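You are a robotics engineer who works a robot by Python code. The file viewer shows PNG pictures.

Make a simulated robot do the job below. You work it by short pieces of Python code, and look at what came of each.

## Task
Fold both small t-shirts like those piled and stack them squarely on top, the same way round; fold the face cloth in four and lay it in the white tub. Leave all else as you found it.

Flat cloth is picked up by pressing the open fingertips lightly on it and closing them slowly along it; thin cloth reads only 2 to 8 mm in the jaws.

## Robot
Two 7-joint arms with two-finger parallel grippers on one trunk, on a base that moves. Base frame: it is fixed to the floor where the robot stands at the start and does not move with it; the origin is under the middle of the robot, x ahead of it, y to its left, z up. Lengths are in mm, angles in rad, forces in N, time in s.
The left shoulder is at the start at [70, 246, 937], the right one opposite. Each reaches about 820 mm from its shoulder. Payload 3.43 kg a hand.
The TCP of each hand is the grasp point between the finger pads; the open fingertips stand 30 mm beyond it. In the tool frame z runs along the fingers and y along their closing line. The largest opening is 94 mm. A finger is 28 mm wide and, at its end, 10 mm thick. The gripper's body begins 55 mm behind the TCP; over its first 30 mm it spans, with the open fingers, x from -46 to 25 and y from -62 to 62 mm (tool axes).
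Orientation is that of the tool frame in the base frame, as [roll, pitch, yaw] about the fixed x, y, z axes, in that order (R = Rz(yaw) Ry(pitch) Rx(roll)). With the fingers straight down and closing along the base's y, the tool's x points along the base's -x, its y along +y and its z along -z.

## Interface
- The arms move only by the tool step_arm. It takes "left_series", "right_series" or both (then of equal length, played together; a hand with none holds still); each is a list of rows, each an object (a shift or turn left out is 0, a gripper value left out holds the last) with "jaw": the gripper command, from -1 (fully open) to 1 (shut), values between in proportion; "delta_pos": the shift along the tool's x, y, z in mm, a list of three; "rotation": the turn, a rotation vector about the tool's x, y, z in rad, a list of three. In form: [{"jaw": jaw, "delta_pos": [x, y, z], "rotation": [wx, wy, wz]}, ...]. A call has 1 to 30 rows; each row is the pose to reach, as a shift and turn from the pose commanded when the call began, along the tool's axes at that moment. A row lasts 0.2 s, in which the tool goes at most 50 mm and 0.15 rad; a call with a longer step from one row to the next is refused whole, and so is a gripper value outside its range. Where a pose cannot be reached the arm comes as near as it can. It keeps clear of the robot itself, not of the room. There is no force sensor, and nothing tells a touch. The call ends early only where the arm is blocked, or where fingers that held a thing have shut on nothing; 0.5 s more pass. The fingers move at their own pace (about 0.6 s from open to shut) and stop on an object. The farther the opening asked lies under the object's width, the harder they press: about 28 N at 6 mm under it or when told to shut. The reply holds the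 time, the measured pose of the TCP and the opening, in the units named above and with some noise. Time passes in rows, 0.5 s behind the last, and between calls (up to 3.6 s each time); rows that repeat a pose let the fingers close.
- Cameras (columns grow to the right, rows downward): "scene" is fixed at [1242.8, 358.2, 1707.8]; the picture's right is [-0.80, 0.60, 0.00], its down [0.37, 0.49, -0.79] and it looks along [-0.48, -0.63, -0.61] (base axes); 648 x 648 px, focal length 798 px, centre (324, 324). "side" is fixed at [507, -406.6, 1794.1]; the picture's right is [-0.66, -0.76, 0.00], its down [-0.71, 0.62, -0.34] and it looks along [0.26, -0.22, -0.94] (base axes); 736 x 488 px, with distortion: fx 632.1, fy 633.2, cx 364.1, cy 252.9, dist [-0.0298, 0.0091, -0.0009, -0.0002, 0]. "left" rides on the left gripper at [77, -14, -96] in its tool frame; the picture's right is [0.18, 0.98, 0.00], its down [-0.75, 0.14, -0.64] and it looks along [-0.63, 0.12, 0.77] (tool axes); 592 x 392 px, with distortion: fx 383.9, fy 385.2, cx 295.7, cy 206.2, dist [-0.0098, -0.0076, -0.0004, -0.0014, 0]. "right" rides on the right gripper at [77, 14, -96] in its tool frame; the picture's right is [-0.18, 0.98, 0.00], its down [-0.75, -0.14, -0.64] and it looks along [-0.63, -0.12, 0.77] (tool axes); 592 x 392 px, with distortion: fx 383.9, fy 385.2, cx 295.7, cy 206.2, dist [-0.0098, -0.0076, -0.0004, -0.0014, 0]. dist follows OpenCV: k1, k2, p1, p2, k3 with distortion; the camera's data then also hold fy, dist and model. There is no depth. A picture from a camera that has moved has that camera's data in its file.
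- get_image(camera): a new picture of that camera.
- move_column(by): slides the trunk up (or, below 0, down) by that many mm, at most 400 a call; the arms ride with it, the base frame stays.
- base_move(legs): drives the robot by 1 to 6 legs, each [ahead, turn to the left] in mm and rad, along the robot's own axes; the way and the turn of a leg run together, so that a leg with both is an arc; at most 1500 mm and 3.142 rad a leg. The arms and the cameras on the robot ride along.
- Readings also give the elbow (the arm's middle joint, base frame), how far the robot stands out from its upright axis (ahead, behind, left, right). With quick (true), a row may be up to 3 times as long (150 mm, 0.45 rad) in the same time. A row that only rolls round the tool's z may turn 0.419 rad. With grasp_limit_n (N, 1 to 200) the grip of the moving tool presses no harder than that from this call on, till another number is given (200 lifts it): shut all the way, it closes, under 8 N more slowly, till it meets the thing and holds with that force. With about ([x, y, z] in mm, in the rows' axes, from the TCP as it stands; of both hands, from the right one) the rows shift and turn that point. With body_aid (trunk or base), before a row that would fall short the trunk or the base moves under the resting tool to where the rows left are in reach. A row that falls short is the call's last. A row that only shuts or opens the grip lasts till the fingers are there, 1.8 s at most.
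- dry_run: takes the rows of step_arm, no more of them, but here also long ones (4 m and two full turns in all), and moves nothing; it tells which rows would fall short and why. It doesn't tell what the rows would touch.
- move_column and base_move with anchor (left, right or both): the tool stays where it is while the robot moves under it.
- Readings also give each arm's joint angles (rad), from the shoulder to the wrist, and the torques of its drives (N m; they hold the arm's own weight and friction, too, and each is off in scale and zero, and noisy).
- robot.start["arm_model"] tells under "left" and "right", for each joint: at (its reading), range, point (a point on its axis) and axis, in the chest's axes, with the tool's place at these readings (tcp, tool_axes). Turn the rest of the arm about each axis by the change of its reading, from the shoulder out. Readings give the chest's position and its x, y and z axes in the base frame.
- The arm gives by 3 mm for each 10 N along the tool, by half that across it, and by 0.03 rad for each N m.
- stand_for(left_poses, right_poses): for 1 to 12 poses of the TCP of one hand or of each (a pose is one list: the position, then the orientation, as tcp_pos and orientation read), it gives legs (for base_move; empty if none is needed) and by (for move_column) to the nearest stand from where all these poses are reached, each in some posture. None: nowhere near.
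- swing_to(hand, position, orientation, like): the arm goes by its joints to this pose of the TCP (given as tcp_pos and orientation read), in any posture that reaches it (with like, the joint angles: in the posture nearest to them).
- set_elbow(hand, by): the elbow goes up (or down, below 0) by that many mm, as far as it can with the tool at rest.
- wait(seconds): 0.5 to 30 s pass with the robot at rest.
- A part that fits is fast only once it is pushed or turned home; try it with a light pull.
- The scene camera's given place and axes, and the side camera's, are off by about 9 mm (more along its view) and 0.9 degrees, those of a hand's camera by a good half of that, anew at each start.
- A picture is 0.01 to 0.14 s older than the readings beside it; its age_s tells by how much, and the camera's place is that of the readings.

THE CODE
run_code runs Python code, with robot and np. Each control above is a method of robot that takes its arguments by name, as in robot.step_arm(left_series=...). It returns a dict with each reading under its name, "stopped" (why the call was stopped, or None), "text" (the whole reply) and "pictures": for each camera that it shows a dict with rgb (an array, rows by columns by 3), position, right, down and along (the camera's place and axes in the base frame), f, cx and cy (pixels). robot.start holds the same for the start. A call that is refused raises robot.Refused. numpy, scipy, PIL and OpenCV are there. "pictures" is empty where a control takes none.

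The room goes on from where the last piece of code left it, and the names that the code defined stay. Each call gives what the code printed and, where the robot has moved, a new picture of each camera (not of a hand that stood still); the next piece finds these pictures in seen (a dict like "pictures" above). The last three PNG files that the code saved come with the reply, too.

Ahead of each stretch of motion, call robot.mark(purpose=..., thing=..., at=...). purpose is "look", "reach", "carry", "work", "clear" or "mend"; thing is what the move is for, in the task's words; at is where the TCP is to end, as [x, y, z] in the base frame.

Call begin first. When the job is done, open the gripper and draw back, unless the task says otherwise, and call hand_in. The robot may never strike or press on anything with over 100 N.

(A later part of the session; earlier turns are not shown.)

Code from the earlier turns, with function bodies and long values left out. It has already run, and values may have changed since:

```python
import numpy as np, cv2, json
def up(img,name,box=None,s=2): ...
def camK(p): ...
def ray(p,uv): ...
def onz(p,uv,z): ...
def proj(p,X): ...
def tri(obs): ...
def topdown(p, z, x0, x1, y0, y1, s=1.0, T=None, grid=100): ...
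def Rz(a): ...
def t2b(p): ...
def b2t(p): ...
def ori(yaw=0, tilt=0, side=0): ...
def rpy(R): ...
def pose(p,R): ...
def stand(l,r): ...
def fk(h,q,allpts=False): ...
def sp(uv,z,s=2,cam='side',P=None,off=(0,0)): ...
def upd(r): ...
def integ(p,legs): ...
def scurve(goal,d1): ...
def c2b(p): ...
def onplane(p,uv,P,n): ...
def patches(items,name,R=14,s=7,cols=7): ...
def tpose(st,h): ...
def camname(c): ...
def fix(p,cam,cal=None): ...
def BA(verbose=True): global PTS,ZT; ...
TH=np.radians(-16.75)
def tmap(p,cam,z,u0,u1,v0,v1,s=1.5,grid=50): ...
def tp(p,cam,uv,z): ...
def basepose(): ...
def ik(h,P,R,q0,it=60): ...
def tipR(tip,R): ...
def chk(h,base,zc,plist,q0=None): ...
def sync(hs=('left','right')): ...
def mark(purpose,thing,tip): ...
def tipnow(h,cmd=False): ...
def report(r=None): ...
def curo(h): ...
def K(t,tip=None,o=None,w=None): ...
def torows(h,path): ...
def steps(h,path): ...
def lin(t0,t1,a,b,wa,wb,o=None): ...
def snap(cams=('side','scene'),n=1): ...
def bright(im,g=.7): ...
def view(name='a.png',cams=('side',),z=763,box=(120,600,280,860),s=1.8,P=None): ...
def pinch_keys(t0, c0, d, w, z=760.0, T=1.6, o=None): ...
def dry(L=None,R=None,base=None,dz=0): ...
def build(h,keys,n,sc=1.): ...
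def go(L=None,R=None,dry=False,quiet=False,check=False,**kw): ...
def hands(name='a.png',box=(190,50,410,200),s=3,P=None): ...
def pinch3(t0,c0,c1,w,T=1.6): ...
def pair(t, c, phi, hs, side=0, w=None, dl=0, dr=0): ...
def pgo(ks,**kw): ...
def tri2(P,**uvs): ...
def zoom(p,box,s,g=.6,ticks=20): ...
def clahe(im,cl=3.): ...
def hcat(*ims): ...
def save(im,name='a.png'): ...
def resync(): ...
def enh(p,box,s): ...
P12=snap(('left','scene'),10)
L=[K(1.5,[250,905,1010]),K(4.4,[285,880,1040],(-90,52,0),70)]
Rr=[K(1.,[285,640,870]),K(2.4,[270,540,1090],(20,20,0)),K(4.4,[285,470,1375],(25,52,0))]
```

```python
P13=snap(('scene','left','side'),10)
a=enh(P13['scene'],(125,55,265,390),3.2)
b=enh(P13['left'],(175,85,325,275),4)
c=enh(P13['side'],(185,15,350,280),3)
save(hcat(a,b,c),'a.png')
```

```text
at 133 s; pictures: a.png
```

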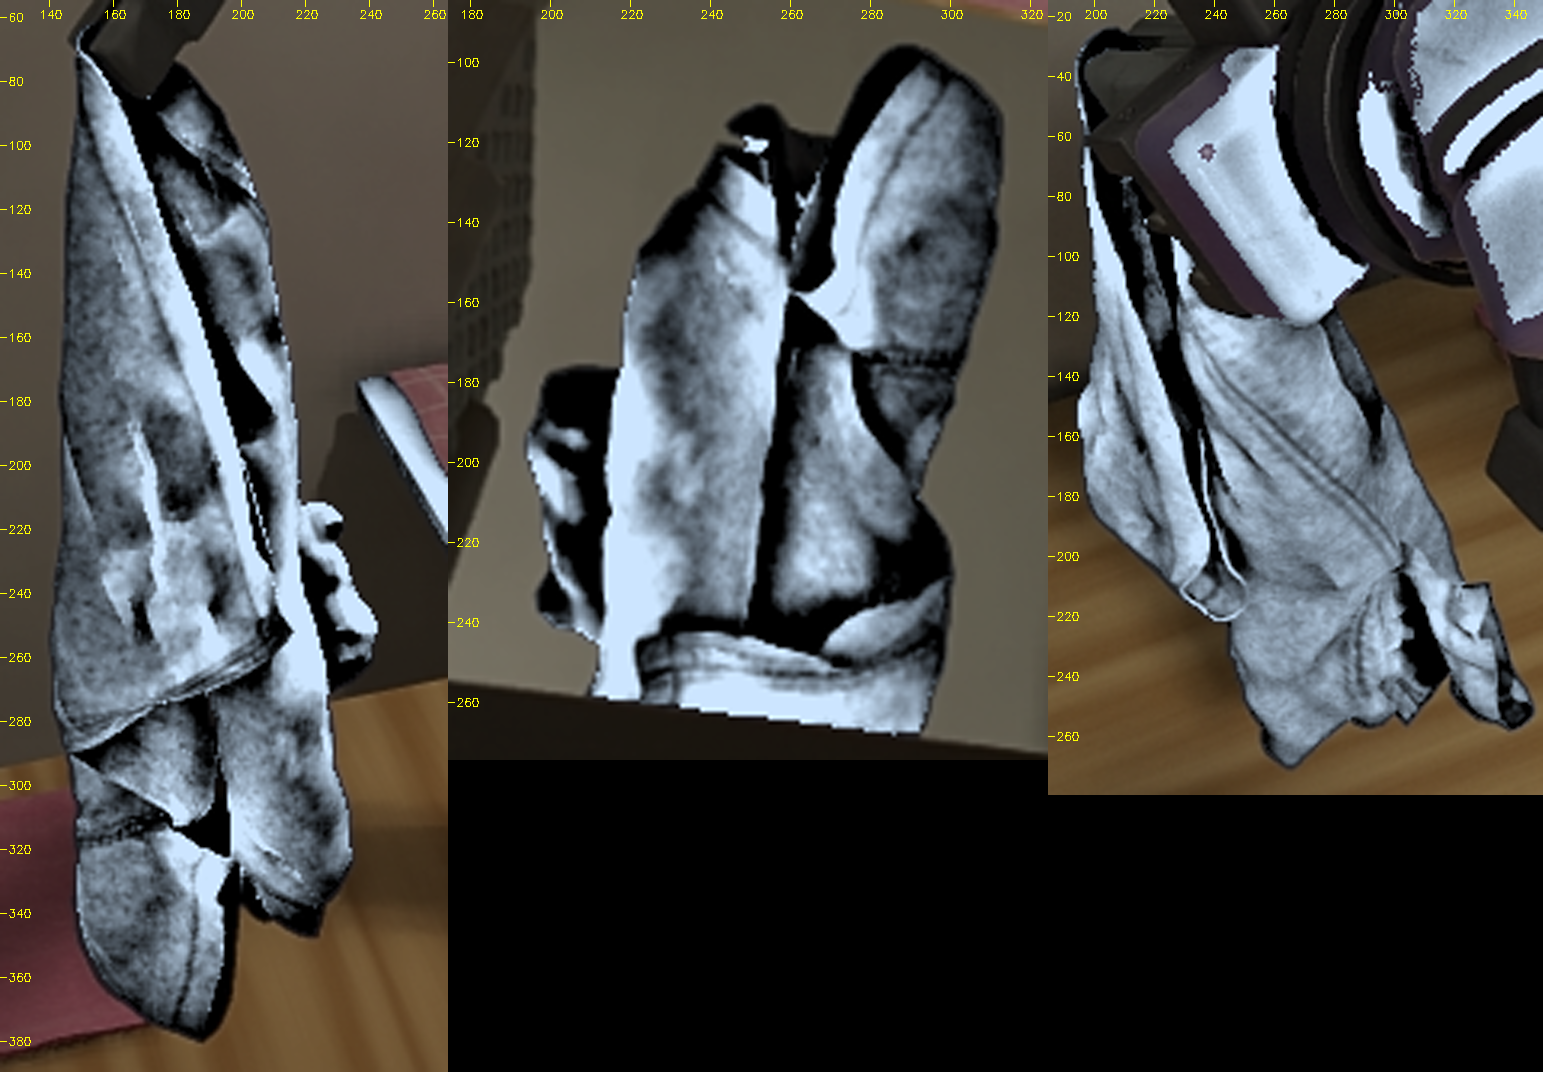

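```python
save(hcat(enh(P13['scene'],(170,205,245,295),6),enh(P13['left'],(200,215,290,270),6),enh(P13['side'],(205,160,275,240),6)),'a.png')
print('corner',tri2(P13,scene=(214,252),left=(223,245),side=(243,221)),tri2(P13,scene=(214,252),left=(223,245)))
print('seam end',tri2(P13,scene=(147,290),left=(297,232)))
print('cuff low',tri2(P13,scene=(187,379),left=(289,96)),'underarm',tri2(P13,scene=(178,312),left=(260,157)))
print('collar',tri2(P13,scene=(222,346),left=(247,115)))
for d in [(0,0,0),(0,20,0),(20,0,0),(0,0,20)]:
    X=tri2(P13,scene=(214,252),left=(223,245))[0]+d;print(d,[proj(fix(P13[c],c),t2b(X))[0] for c in('scene','left','side')])
```

```text
corner (array([ 246.7,  505.8, 1134.2]), [1.8, 0.7, 1.4]) (array([ 247.3,  505.5, 1134.5]), [1.1, 1.1])
seam end (array([ 343.9,  514.9, 1102. ]), [3.3, 3.3])
cuff low (array([306.6, 506.1, 924.2]), [3.1, 3.1]) underarm (array([ 289.1,  439.4, 1003. ]), [11.5, 11.5])
collar (array([249.9, 490. , 957.1]), [1.8, 1.8])
(0, 0, 0) [array([214.8, 251.8]), array([223.9, 245. ]), array([242.8, 219.2])]
(0, 20, 0) [array([218.4, 259.1]), array([222.7, 247.1]), array([225.9, 225.6])]
(20, 0, 0) [array([200.5, 254.5]), array([238.9, 247. ]), array([236.9, 204.2])]
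(0, 0, 20) [array([213.5, 239.2]), array([221.7, 259.8]), array([239.6, 212. ])]
at 133 s; pictures: a.png
```

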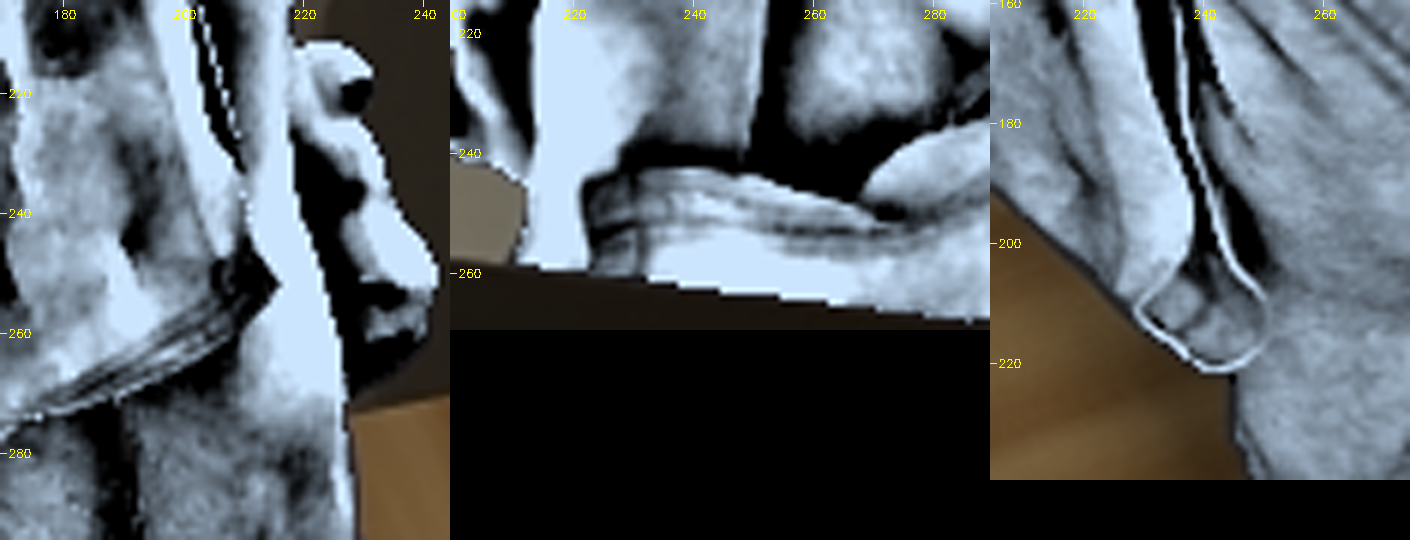

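```python
sync()
Rr=[K(1.4,[400,585,1235],(25,48,0)),K(2.2,[345,605,1140]),K(3.2,[205,625,1020],(25,22,0)),K(4.,[165,545,925]),K(5.2,[135,395,800],(10,0,0))]
L=[K(2.,[270,900,1030]),K(3.6,[215,880,1000]),K(5.2,[150,740,930],(-35,0,0),60)]
mark('work','blue t-shirt',[135,395,800])
r=go(L,Rr,check=True)
```

```text
left tip [149.7 740.5 930.8] cmd [150. 740. 930.] w 60.0 q [ 2.   1.2  1.5  2.4 -0.5 -2.1  1.3] elb [   6. 1040. 1106.]
right tip [134.3 396.4 799.9] cmd [135. 395. 800.] w 4.5 q [ 2.4  0.6  0.7  2.4 -1.1 -1.1  1.6] elb [  75.  129. 1217.]
base [-180.8  531.9   -0.1] zc 1056.9 t 138.9
at 139 s; pictures: scene, right, left, side
```

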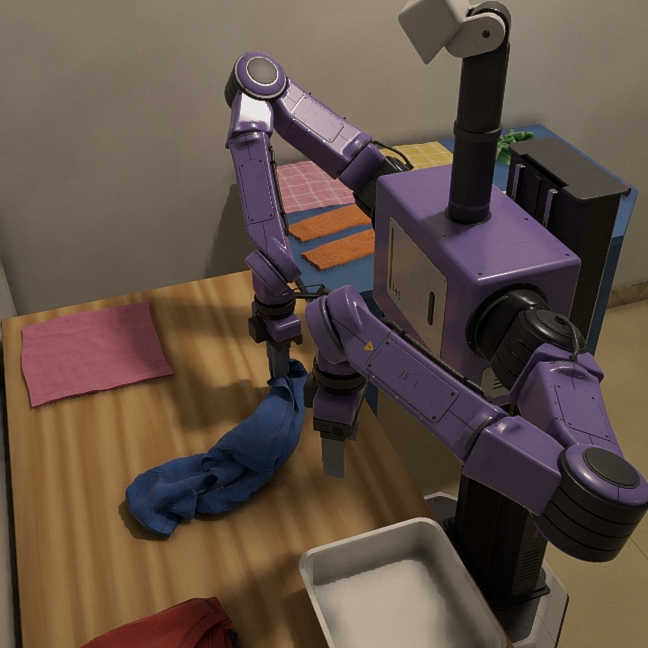

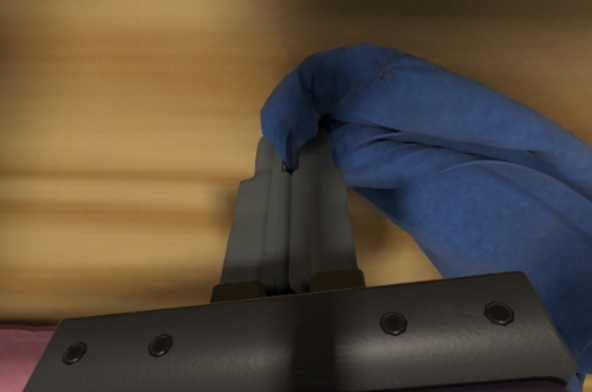

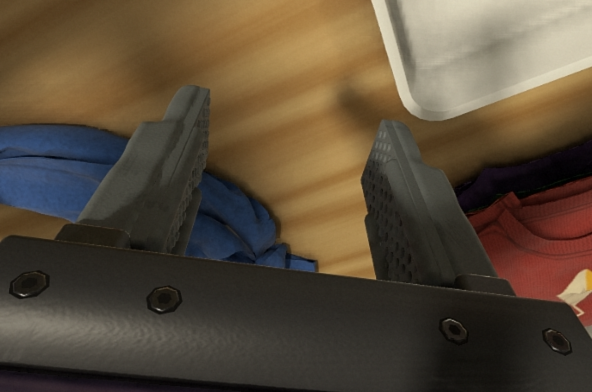

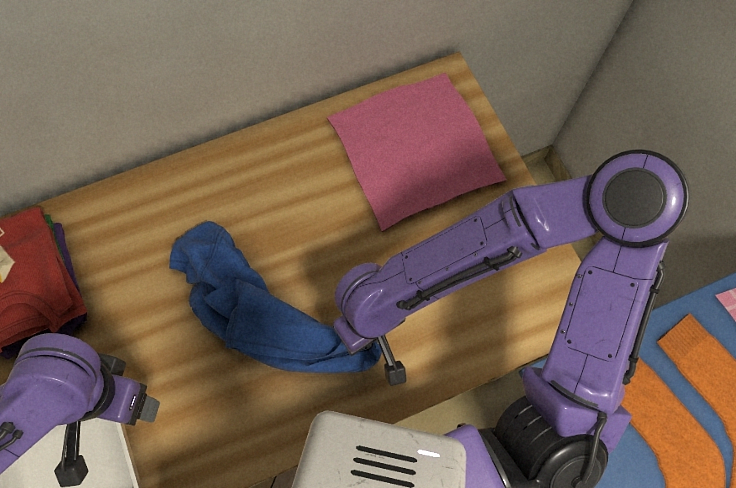

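```python
P14=snap(('scene','side','right'),8)
save(hcat(enh(P14['side'],(160,212,390,385),3.4),enh(P14['scene'],(118,355,318,545),3.4)),'a.png')
save(enh(P14['right'],(250,35,592,300),3),'b.png')
```

```text
at 142 s; pictures: a.png, b.png
```

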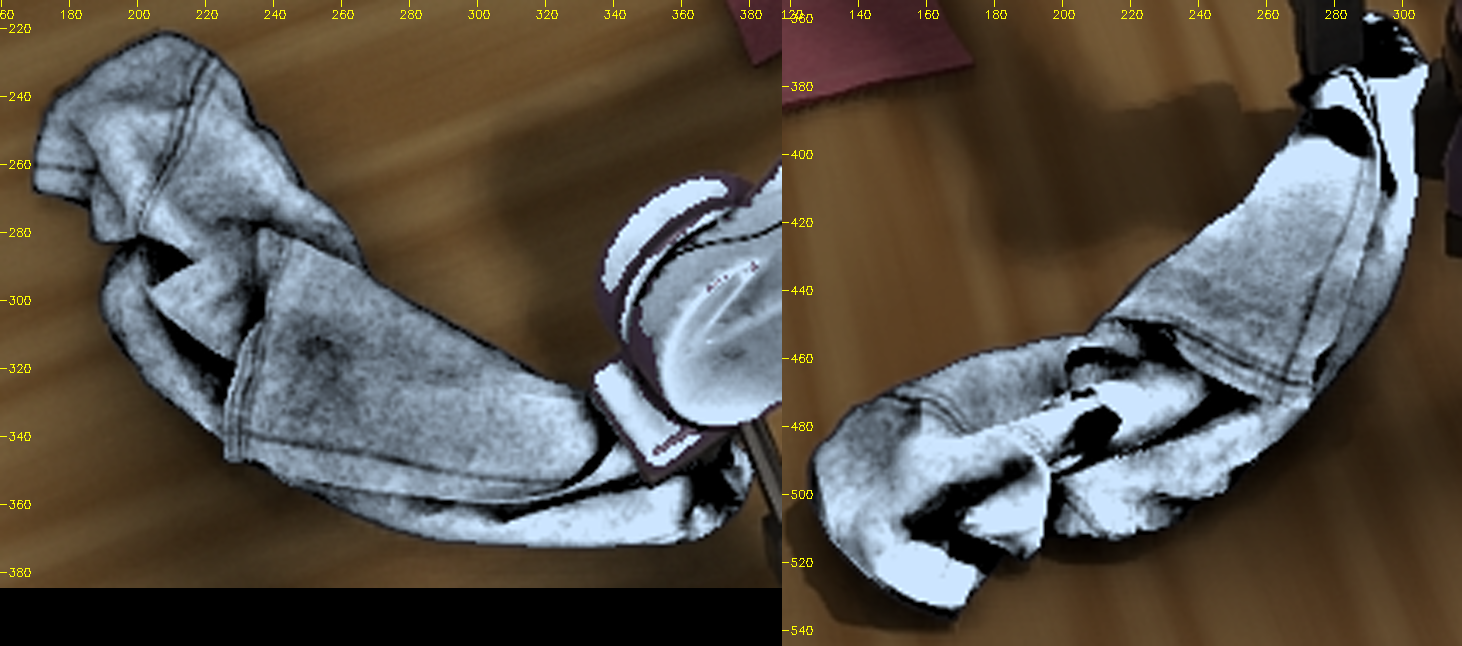

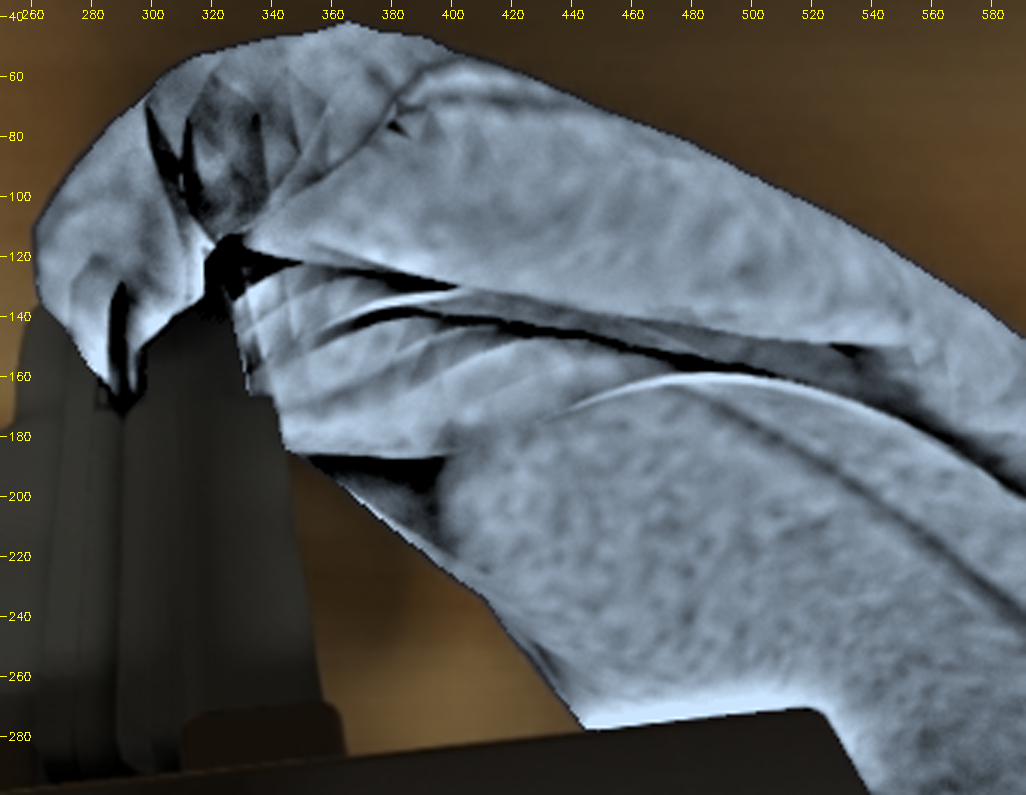

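```python
print('corner',tri2(P14,side=(229,347),scene=(270,470)),tri2(P14,side=(231,340),scene=(265,468)),tri2(P14,side=(229,320),scene=(245,462)),tri2(P14,side=(238,279),scene=(216,449)))
print('cuff',tri2(P14,side=(170,267),scene=(168,537)))
sync()
L=[K(1.6,[195,612,850],(-10,0,0),44)]
mark('reach','blue t-shirt',[205,610,785])
r=go(L,None,check=True)
```

```text
corner (array([212.6, 604.8, 786. ]), [2.5, 2.5]) (array([220.3, 598.5, 787.5]), [1.0, 1.0]) (array([248.6, 589.1, 801.9]), [1.3, 1.3]) (array([293.6, 555.6, 817.7]), [7.5, 7.5])
cuff (array([387.9, 655.8, 762.3]), [0.2, 0.2])
left tip [195.1 610.9 849.7] cmd [195. 612. 850.] w 44.0 q [ 1.8  0.7  1.4  2.2 -0.9 -1.7  1.8] elb [ 128.  936. 1113.]
right tip [134.8 395.8 799.8] cmd [134.3 396.4 799.9] w 4.5 q [ 2.4  0.6  0.7  2.4 -1.1 -1.1  1.6] elb [  76.  130. 1217.]
base [-180.6  531.3   -0.1] zc 1057.5 t 144.1
at 144 s; pictures: scene, left, side
```

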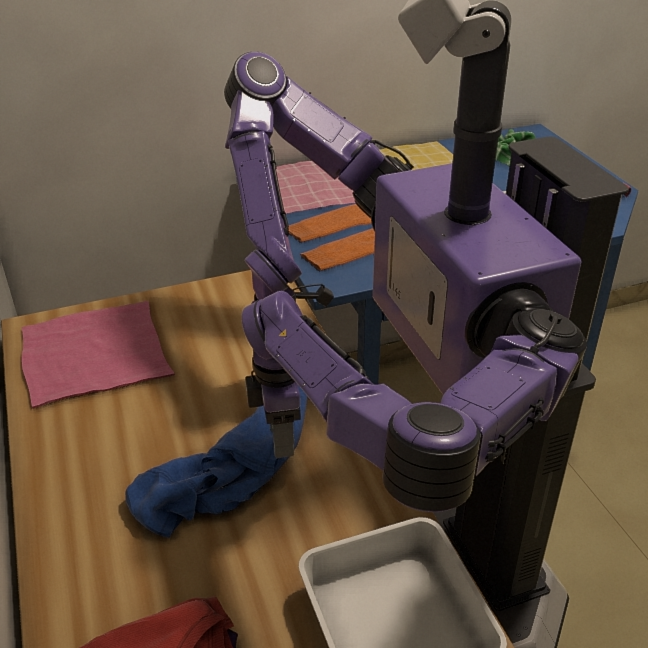

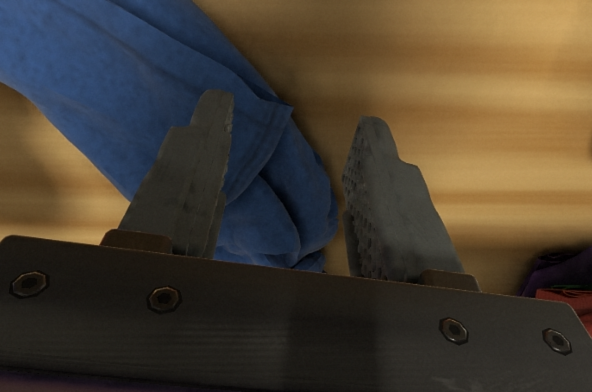

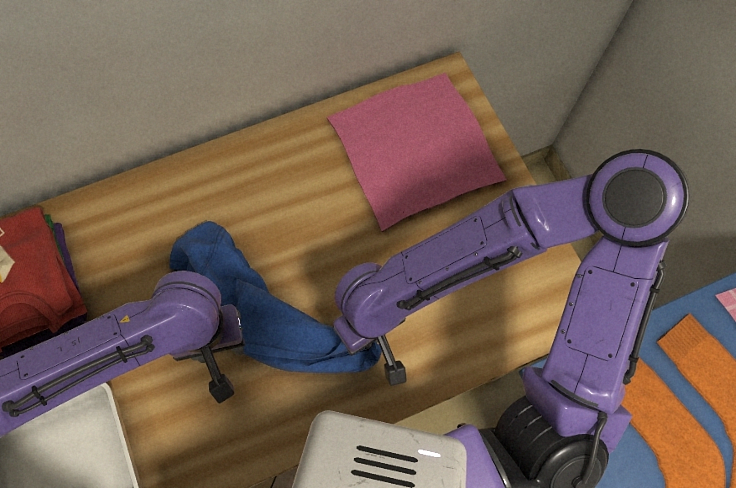

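```python
P15=snap(('left',),8);PP={'left':P15['left'],'side':P14['side'],'scene':P14['scene']}
save(hcat(enh(PP['left'],(215,60,345,215),5),enh(PP['scene'],(235,440,295,500),7),enh(PP['side'],(210,310,270,365),7)),'a.png')
print(tri2(PP,left=(293,107),side=(226,346),scene=(262,474)),tri2(PP,left=(293,107),side=(226,346)),tri2(PP,left=(293,107),scene=(262,474)))
```

```text
(array([219.8, 608.6, 779.5]), [5.4, 4.6, 9.9]) (array([217.2, 611.4, 774.1]), [0.4, 0.4]) (array([222.1, 607.3, 779. ]), [7.6, 7.6])
at 147 s; pictures: a.png
```

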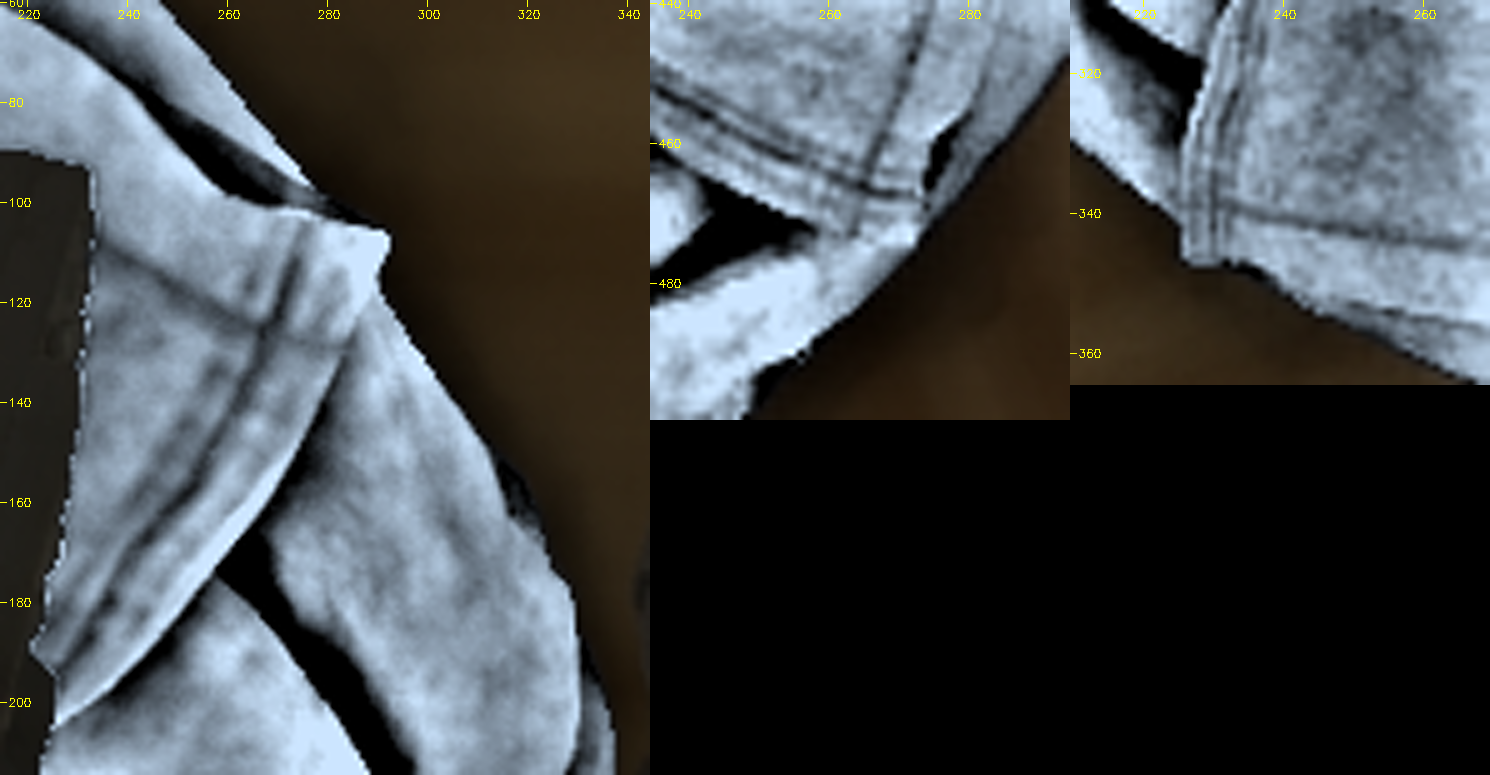

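```python
print(tri2(PP,left=(267,126),side=(231.5,339),scene=(264.5,466)),tri2(PP,left=(276,104),side=(231,347),scene=(273,468)),tri2(PP,left=(293,107),side=(226,346),scene=(272,474)))
sync()
c=np.array([222,598,778.]);d=np.array([.37,.93,0])*7
L=[K(.6,c+[-4,2,28],(-22,0,0),38),K(1.2,c)]+pinch3(1.2,c,c+d,38,1.4)
r=go(L,None,check=True)
```

```text
(array([220.6, 597.3, 790.7]), [0.5, 0.9, 1.0]) (array([209.2, 602.7, 787.7]), [0.3, 0.6, 0.3]) (array([213.7, 610.7, 783.7]), [1.2, 1.0, 0.3])
left tip [225.3 604.5 778. ] cmd [224.6 604.5 778. ] w 2.2 q [ 1.6  0.6  1.3  2.  -1.1 -1.6  1.5] elb [ 141.  924. 1065.]
right tip [134.6 395.9 799.9] cmd [134.8 395.8 799.8] w 4.5 q [ 2.4  0.6  0.7  2.4 -1.1 -1.1  1.6] elb [  77.  130. 1218.]
base [-180.7  531.4   -0.1] zc 1059.3 t 154.4
at 155 s; pictures: scene, left, side
```

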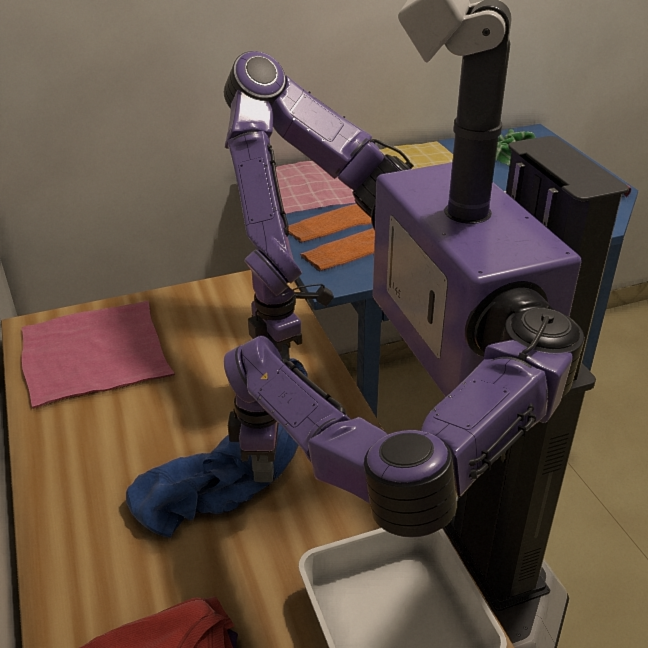

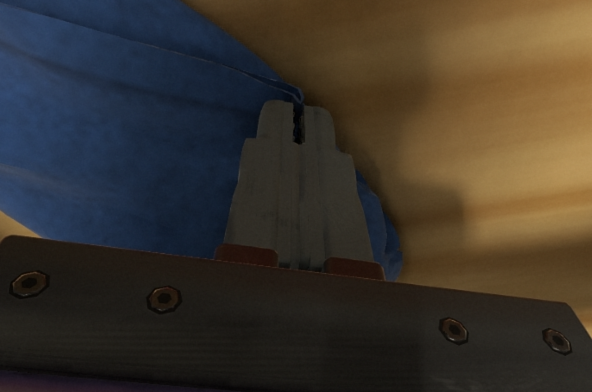

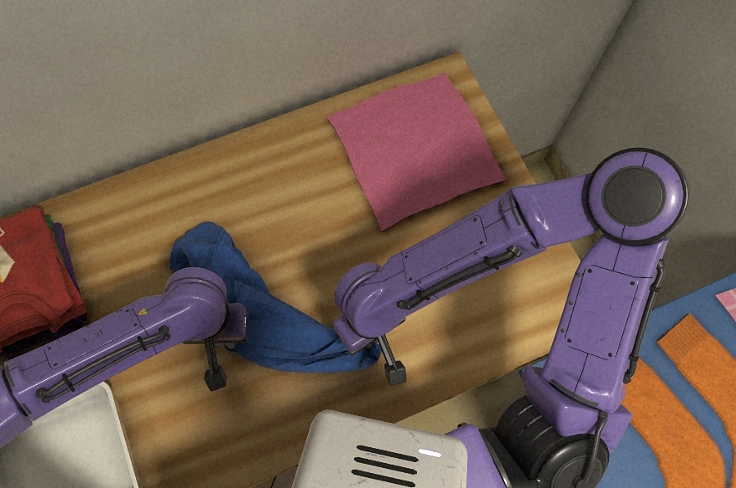

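```python
L=[K(1.,[220,625,860]),K(2.6,[250,655,1080],(-15,15,0)),K(4.2,[310,675,1280],(-15,40,0))]
Rr=[K(1.,[160,402,870]),K(2.6,[235,425,1080],(40,15,0)),K(4.2,[310,440,1280],(45,40,0))]
mark('work','blue t-shirt',[310,675,1280])
r=go(L,Rr,check=True)
```

```text
left tip [ 309.5  678.4 1280. ] cmd [ 310.  675. 1280.] w 2.1 q [ 2.4  0.7  1.8  1.6 -0.6 -2.1  1.4] elb [  53.  943. 1233.]
right tip [ 312.3  440.2 1279. ] cmd [ 310.  440. 1280.] w 4.5 q [ 2.6  0.6  1.3  1.4 -0.3 -1.6  0.6] elb [  16.  134. 1271.]
base [-180.7  531.4   -0.1] zc 1058.0 t 160.4
at 161 s; pictures: scene, right, left, side
```

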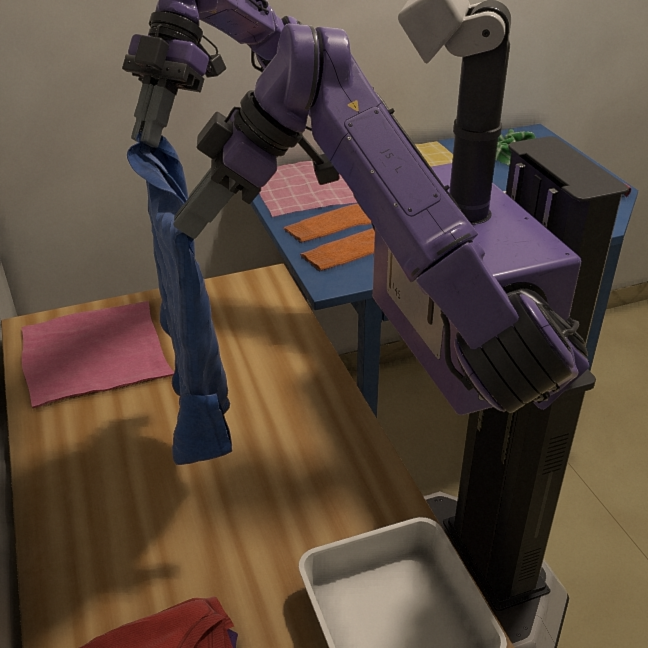

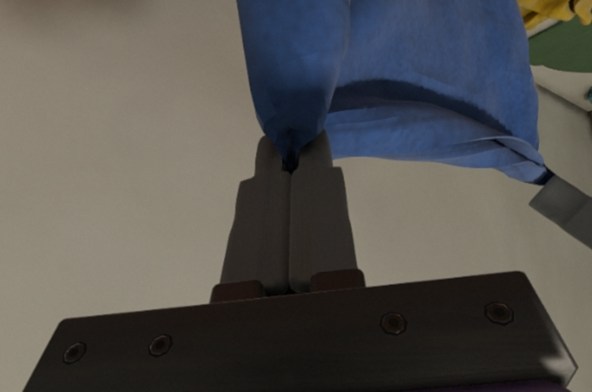

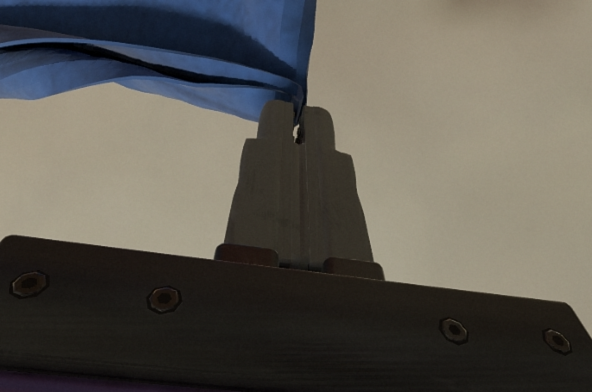

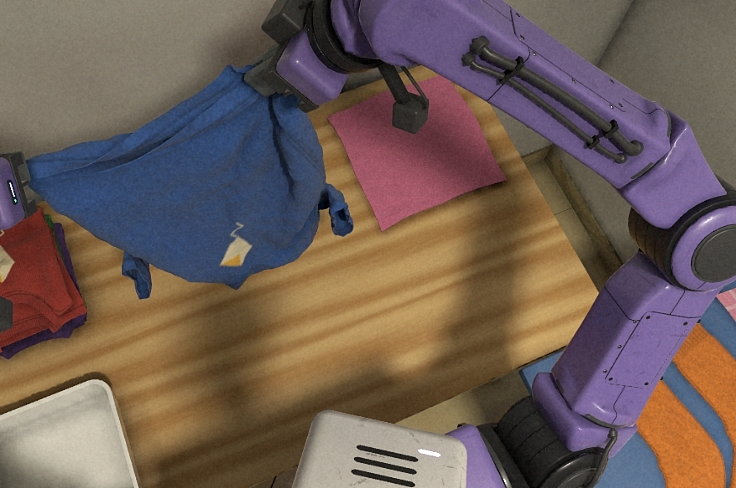

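```python
P16=snap(('side','scene'),5)
ex=Rz(TH)@np.array([1.,0,0])
for nm,uv in(('print',(236,251)),('tip',(236,289)),('slvL',(142,296)),('slvR',(343,234))):
    print(nm,[b2t(onplane(fix(P16['side'],'side'),uv,t2b([u,0,0]),ex)) for u in(270,295)])
print(tri2(P16,side=(142,296),scene=(230,452)))
save(hcat(enh(P16['side'],(20,55,365,305),3),enh(P16['scene'],(120,130,240,470),2.2)))
```

```text
print [array([ 270. ,  531.1, 1001.9]), array([295. , 533.8, 942.5])]
tip [array([270. , 558. , 862.9]), array([295. , 562.7, 792.9])]
slvL [array([270. , 669.6, 975.6]), array([295. , 682.7, 914.1])]
slvR [array([270. , 379.4, 913.4]), array([295. , 370.6, 847.2])]
(array([288.8, 680.1, 927.6]), [0.8, 0.8])
at 163 s; pictures: a.png
```

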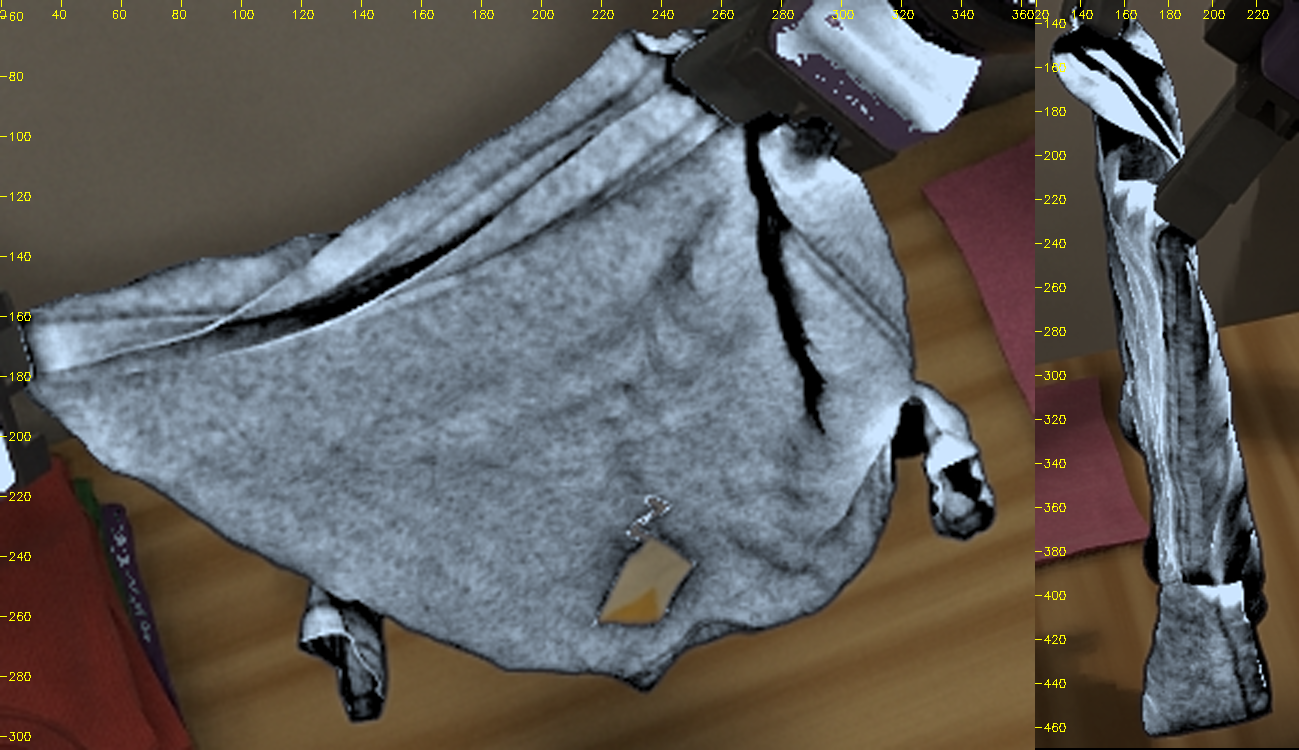

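```python
mark('work','blue t-shirt',[70,702,778])
r=upd(robot.base_move(legs=[[-65.,0.]]));print(r['stopped']);resync();report();print(curo('left'),curo('right'))
way=[(1.8,535,1240,64),(2.4,520,1170,60),(3.2,420,1060,45),(4.2,270,930,25),(5.2,140,825,5),(6.,70,778,0)]
L=[K(t,[u,702,z],(-10,tl,0)) for t,u,z,tl in way]
Rr=[K(t,[u,460,z],(22 if t<4 else 40,tl,0)) for t,u,z,tl in way]
r=go(L,Rr,check=True)
```

```text
None
left tip [ 245.7  678.  1279.8] cmd [ 245.7  678.  1279.8] w 2.1 q [ 2.4  0.7  1.8  1.6 -0.6 -2.1  1.4] elb [ -11.  943. 1233.]
right tip [ 248.2  439.5 1279. ] cmd [ 248.2  439.5 1279. ] w 4.5 q [ 2.6  0.6  1.3  1.4 -0.3 -1.6  0.6] elb [ -47.  133. 1271.]
base [-244.8  531.3   -0.1] zc 1058.0 t 164.4
[-14.7  40.   -0.4] [44.6 39.7 -0. ]
left tip [ 69.3 702.1 777.8] cmd [ 70. 702. 778.] w 2.1 q [ 1.6  1.1  1.3  2.5 -1.2 -1.7  1.7] elb [ -16. 1021. 1059.]
right tip [ 69.5 459.8 778.3] cmd [ 70. 460. 778.] w 4.5 q [ 2.3  0.3  0.8  2.3 -1.  -0.9  1.1] elb [  46.  226. 1238.]
base [-244.7  531.3   -0.1] zc 1058.5 t 171.9
at 172 s; pictures: scene, right, left, side
```

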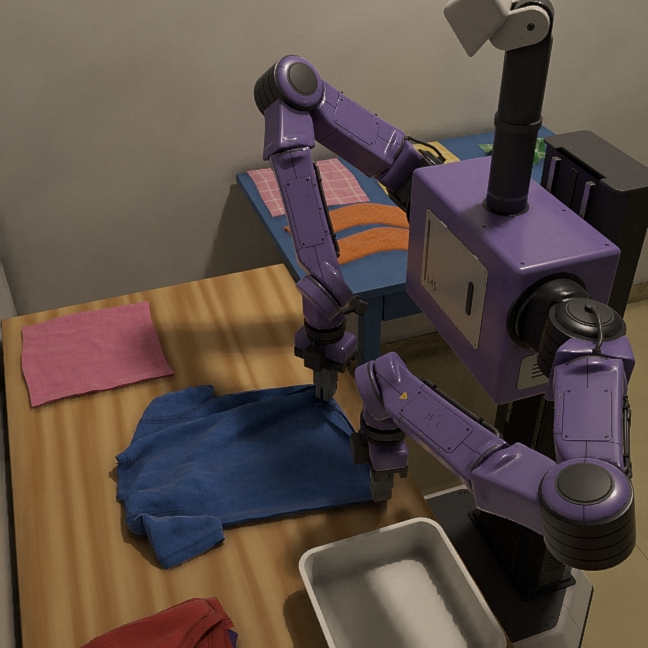

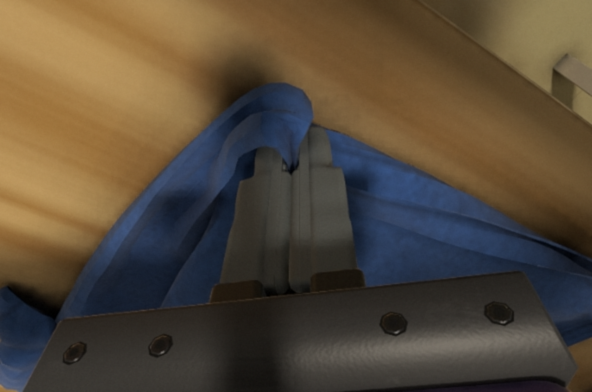

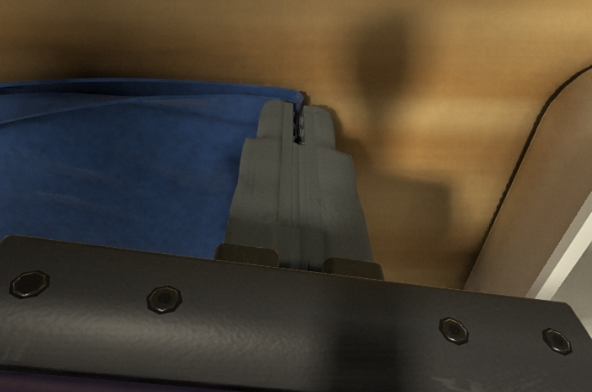

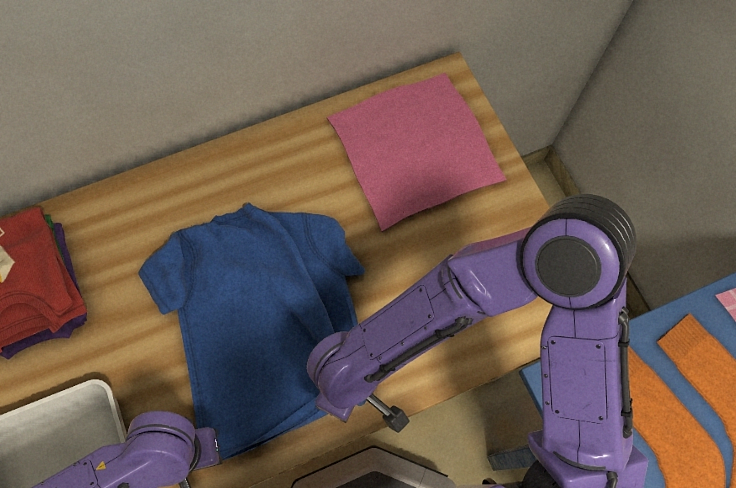

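```python
P17=snap(('side','scene'),6)
def emap(p,cam,z,box,s,grid=50):
    im=p['rgb'].astype(np.float32)
    g=np.log(im[...,2]+im[...,1]+8);blue=(im[...,2]>im[...,0]*1.15)&(im[...,1]>im[...,0]*1.1)
    m=blue.astype(np.float32);lo=cv2.GaussianBlur(g*m,(0,0),7)/(cv2.GaussianBlur(m,(0,0),7)+1e-4)
    o=np.clip(140+(g-lo)*380+(g-np.median(g[blue]))*40,0,255)
    q=dict(p);q['rgb']=np.where(blue[...,None],np.stack([o*.75,o*.88,o],2),im*.8).astype(np.uint8)
    return tmap(q,cam,z,*box,s,grid)
save(hcat(emap(P17['side'],'side',765,(10,490,310,790),1.6),emap(P17['scene'],'scene',765,(10,490,310,790),1.6)))
```

```text
at 172 s; pictures: a.png
```

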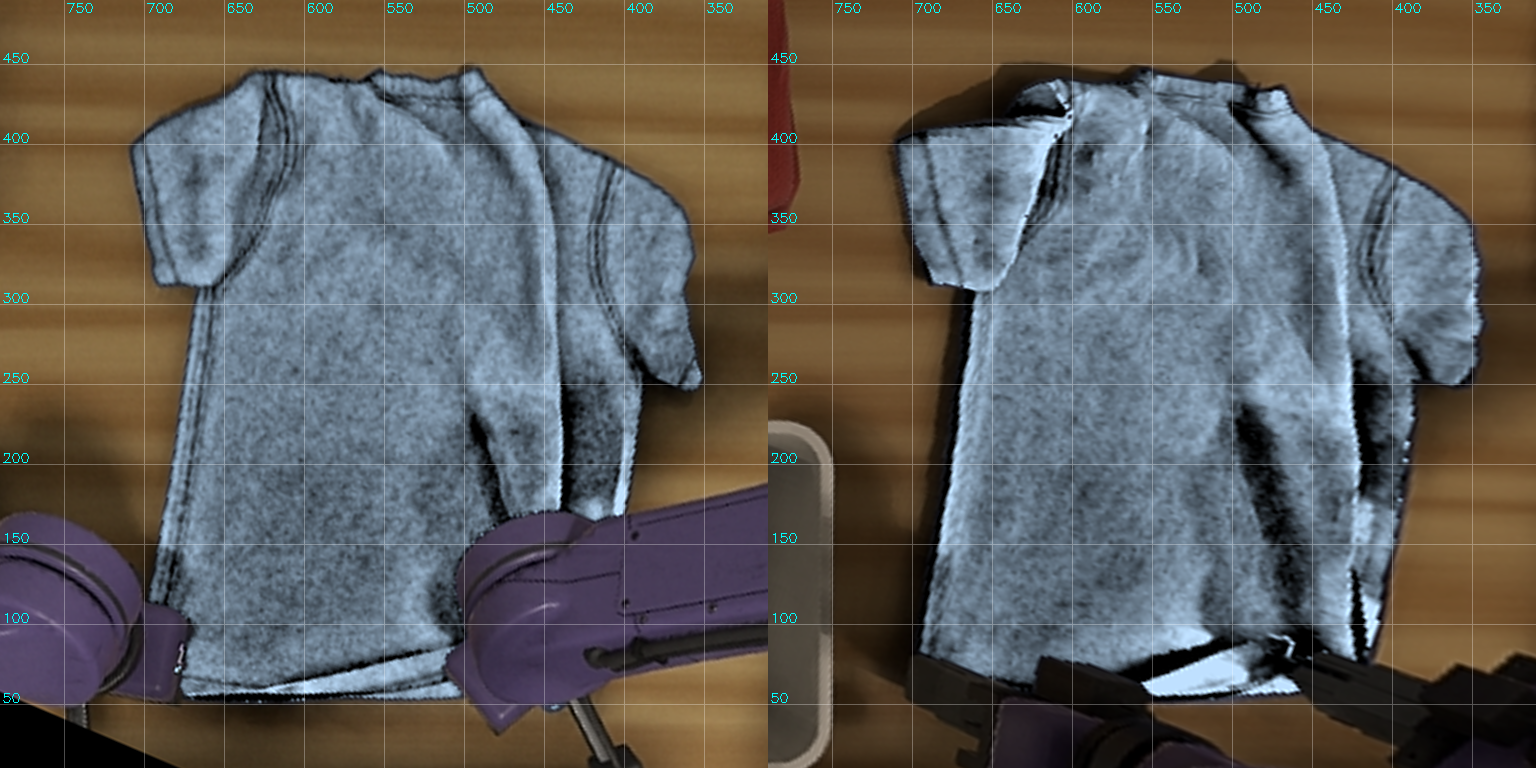

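```python
sync()
Rr=[K(.4,None,None,30),K(.6,[68,458,780]),K(1.4,[55,435,840]),K(2.2,[45,410,880],(10,-5,0),50)]
mark('reach','blue t-shirt',[50,420,762])
r=go(None,Rr,check=True)
if r:
    P18=snap(('right','scene'),6)
    save(hcat(enh(P18['right'],(200,0,592,290),2.4),emap(P18['scene'],'scene',768,(0,250,350,600),2.4)))
```

```text
left tip [ 69.9 702.1 778. ] cmd [ 69.3 702.1 777.8] w 2.1 q [ 1.6  1.1  1.3  2.5 -1.2 -1.7  1.7] elb [ -15. 1021. 1059.]
right tip [ 45.2 410.1 879.7] cmd [ 45. 410. 880.] w 50.4 q [ 2.7  0.5  0.7  2.4 -0.5 -1.1  1.3] elb [ -44.  154. 1283.]
base [-244.7  531.1   -0.1] zc 1058.3 t 174.7
at 175 s; pictures: scene, right, side, a.png
```

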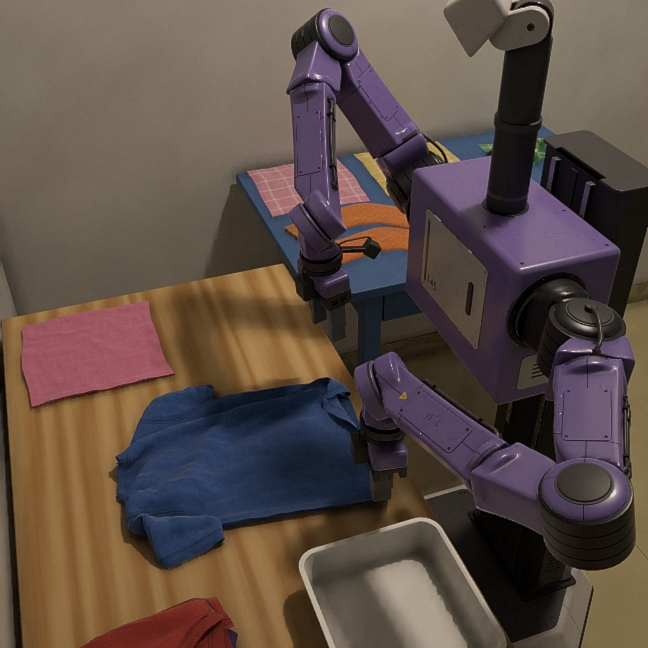

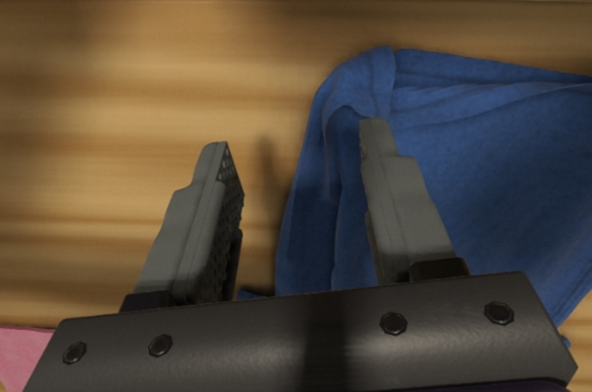

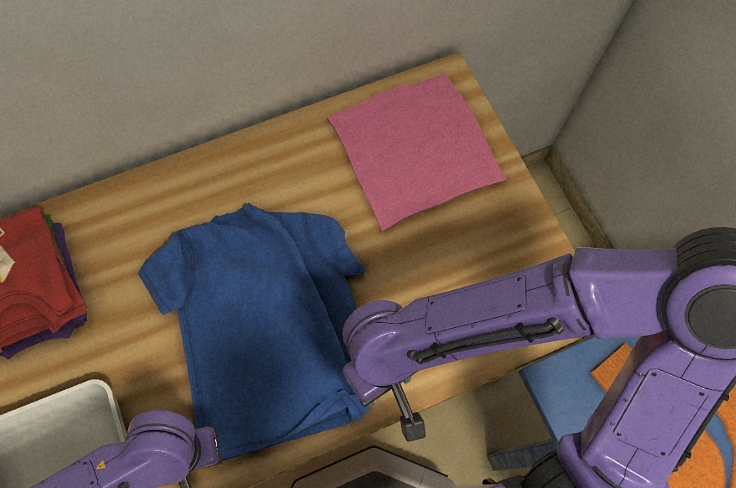

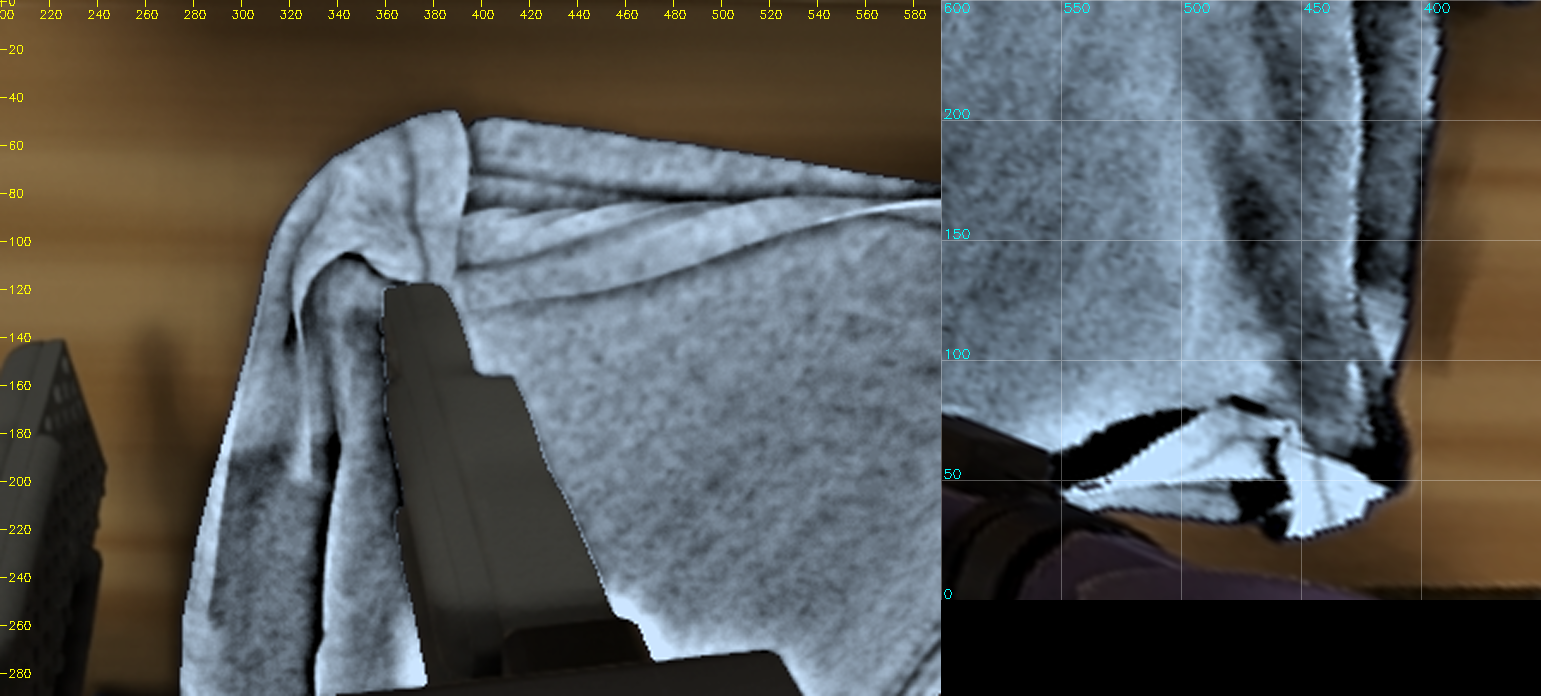

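```python
P18.update(snap(('side',),6))
save(hcat(enh(P18['right'],(300,35,440,140),5),enh(P18['scene'],(310,370,365,420),9),enh(P18['side'],(325,380,380,430),9)))
for z in(765,775,785): print(z,tp(P18['right'],'right',(387,46),z),tp(P18['right'],'right',(393,90),z),tp(P18['right'],'right',(397,51),z))
```

```text
765 [ 26.5 464.1 765. ] [ 54.1 471.7 765. ] [ 29.4 470.8 765. ]
775 [ 24.3 462.1 775. ] [ 50.8 469.3 775. ] [ 27.1 468.5 775. ]
785 [ 22.1 460.  785. ] [ 47.5 467.  785. ] [ 24.8 466.1 785. ]
at 175 s; pictures: a.png
```

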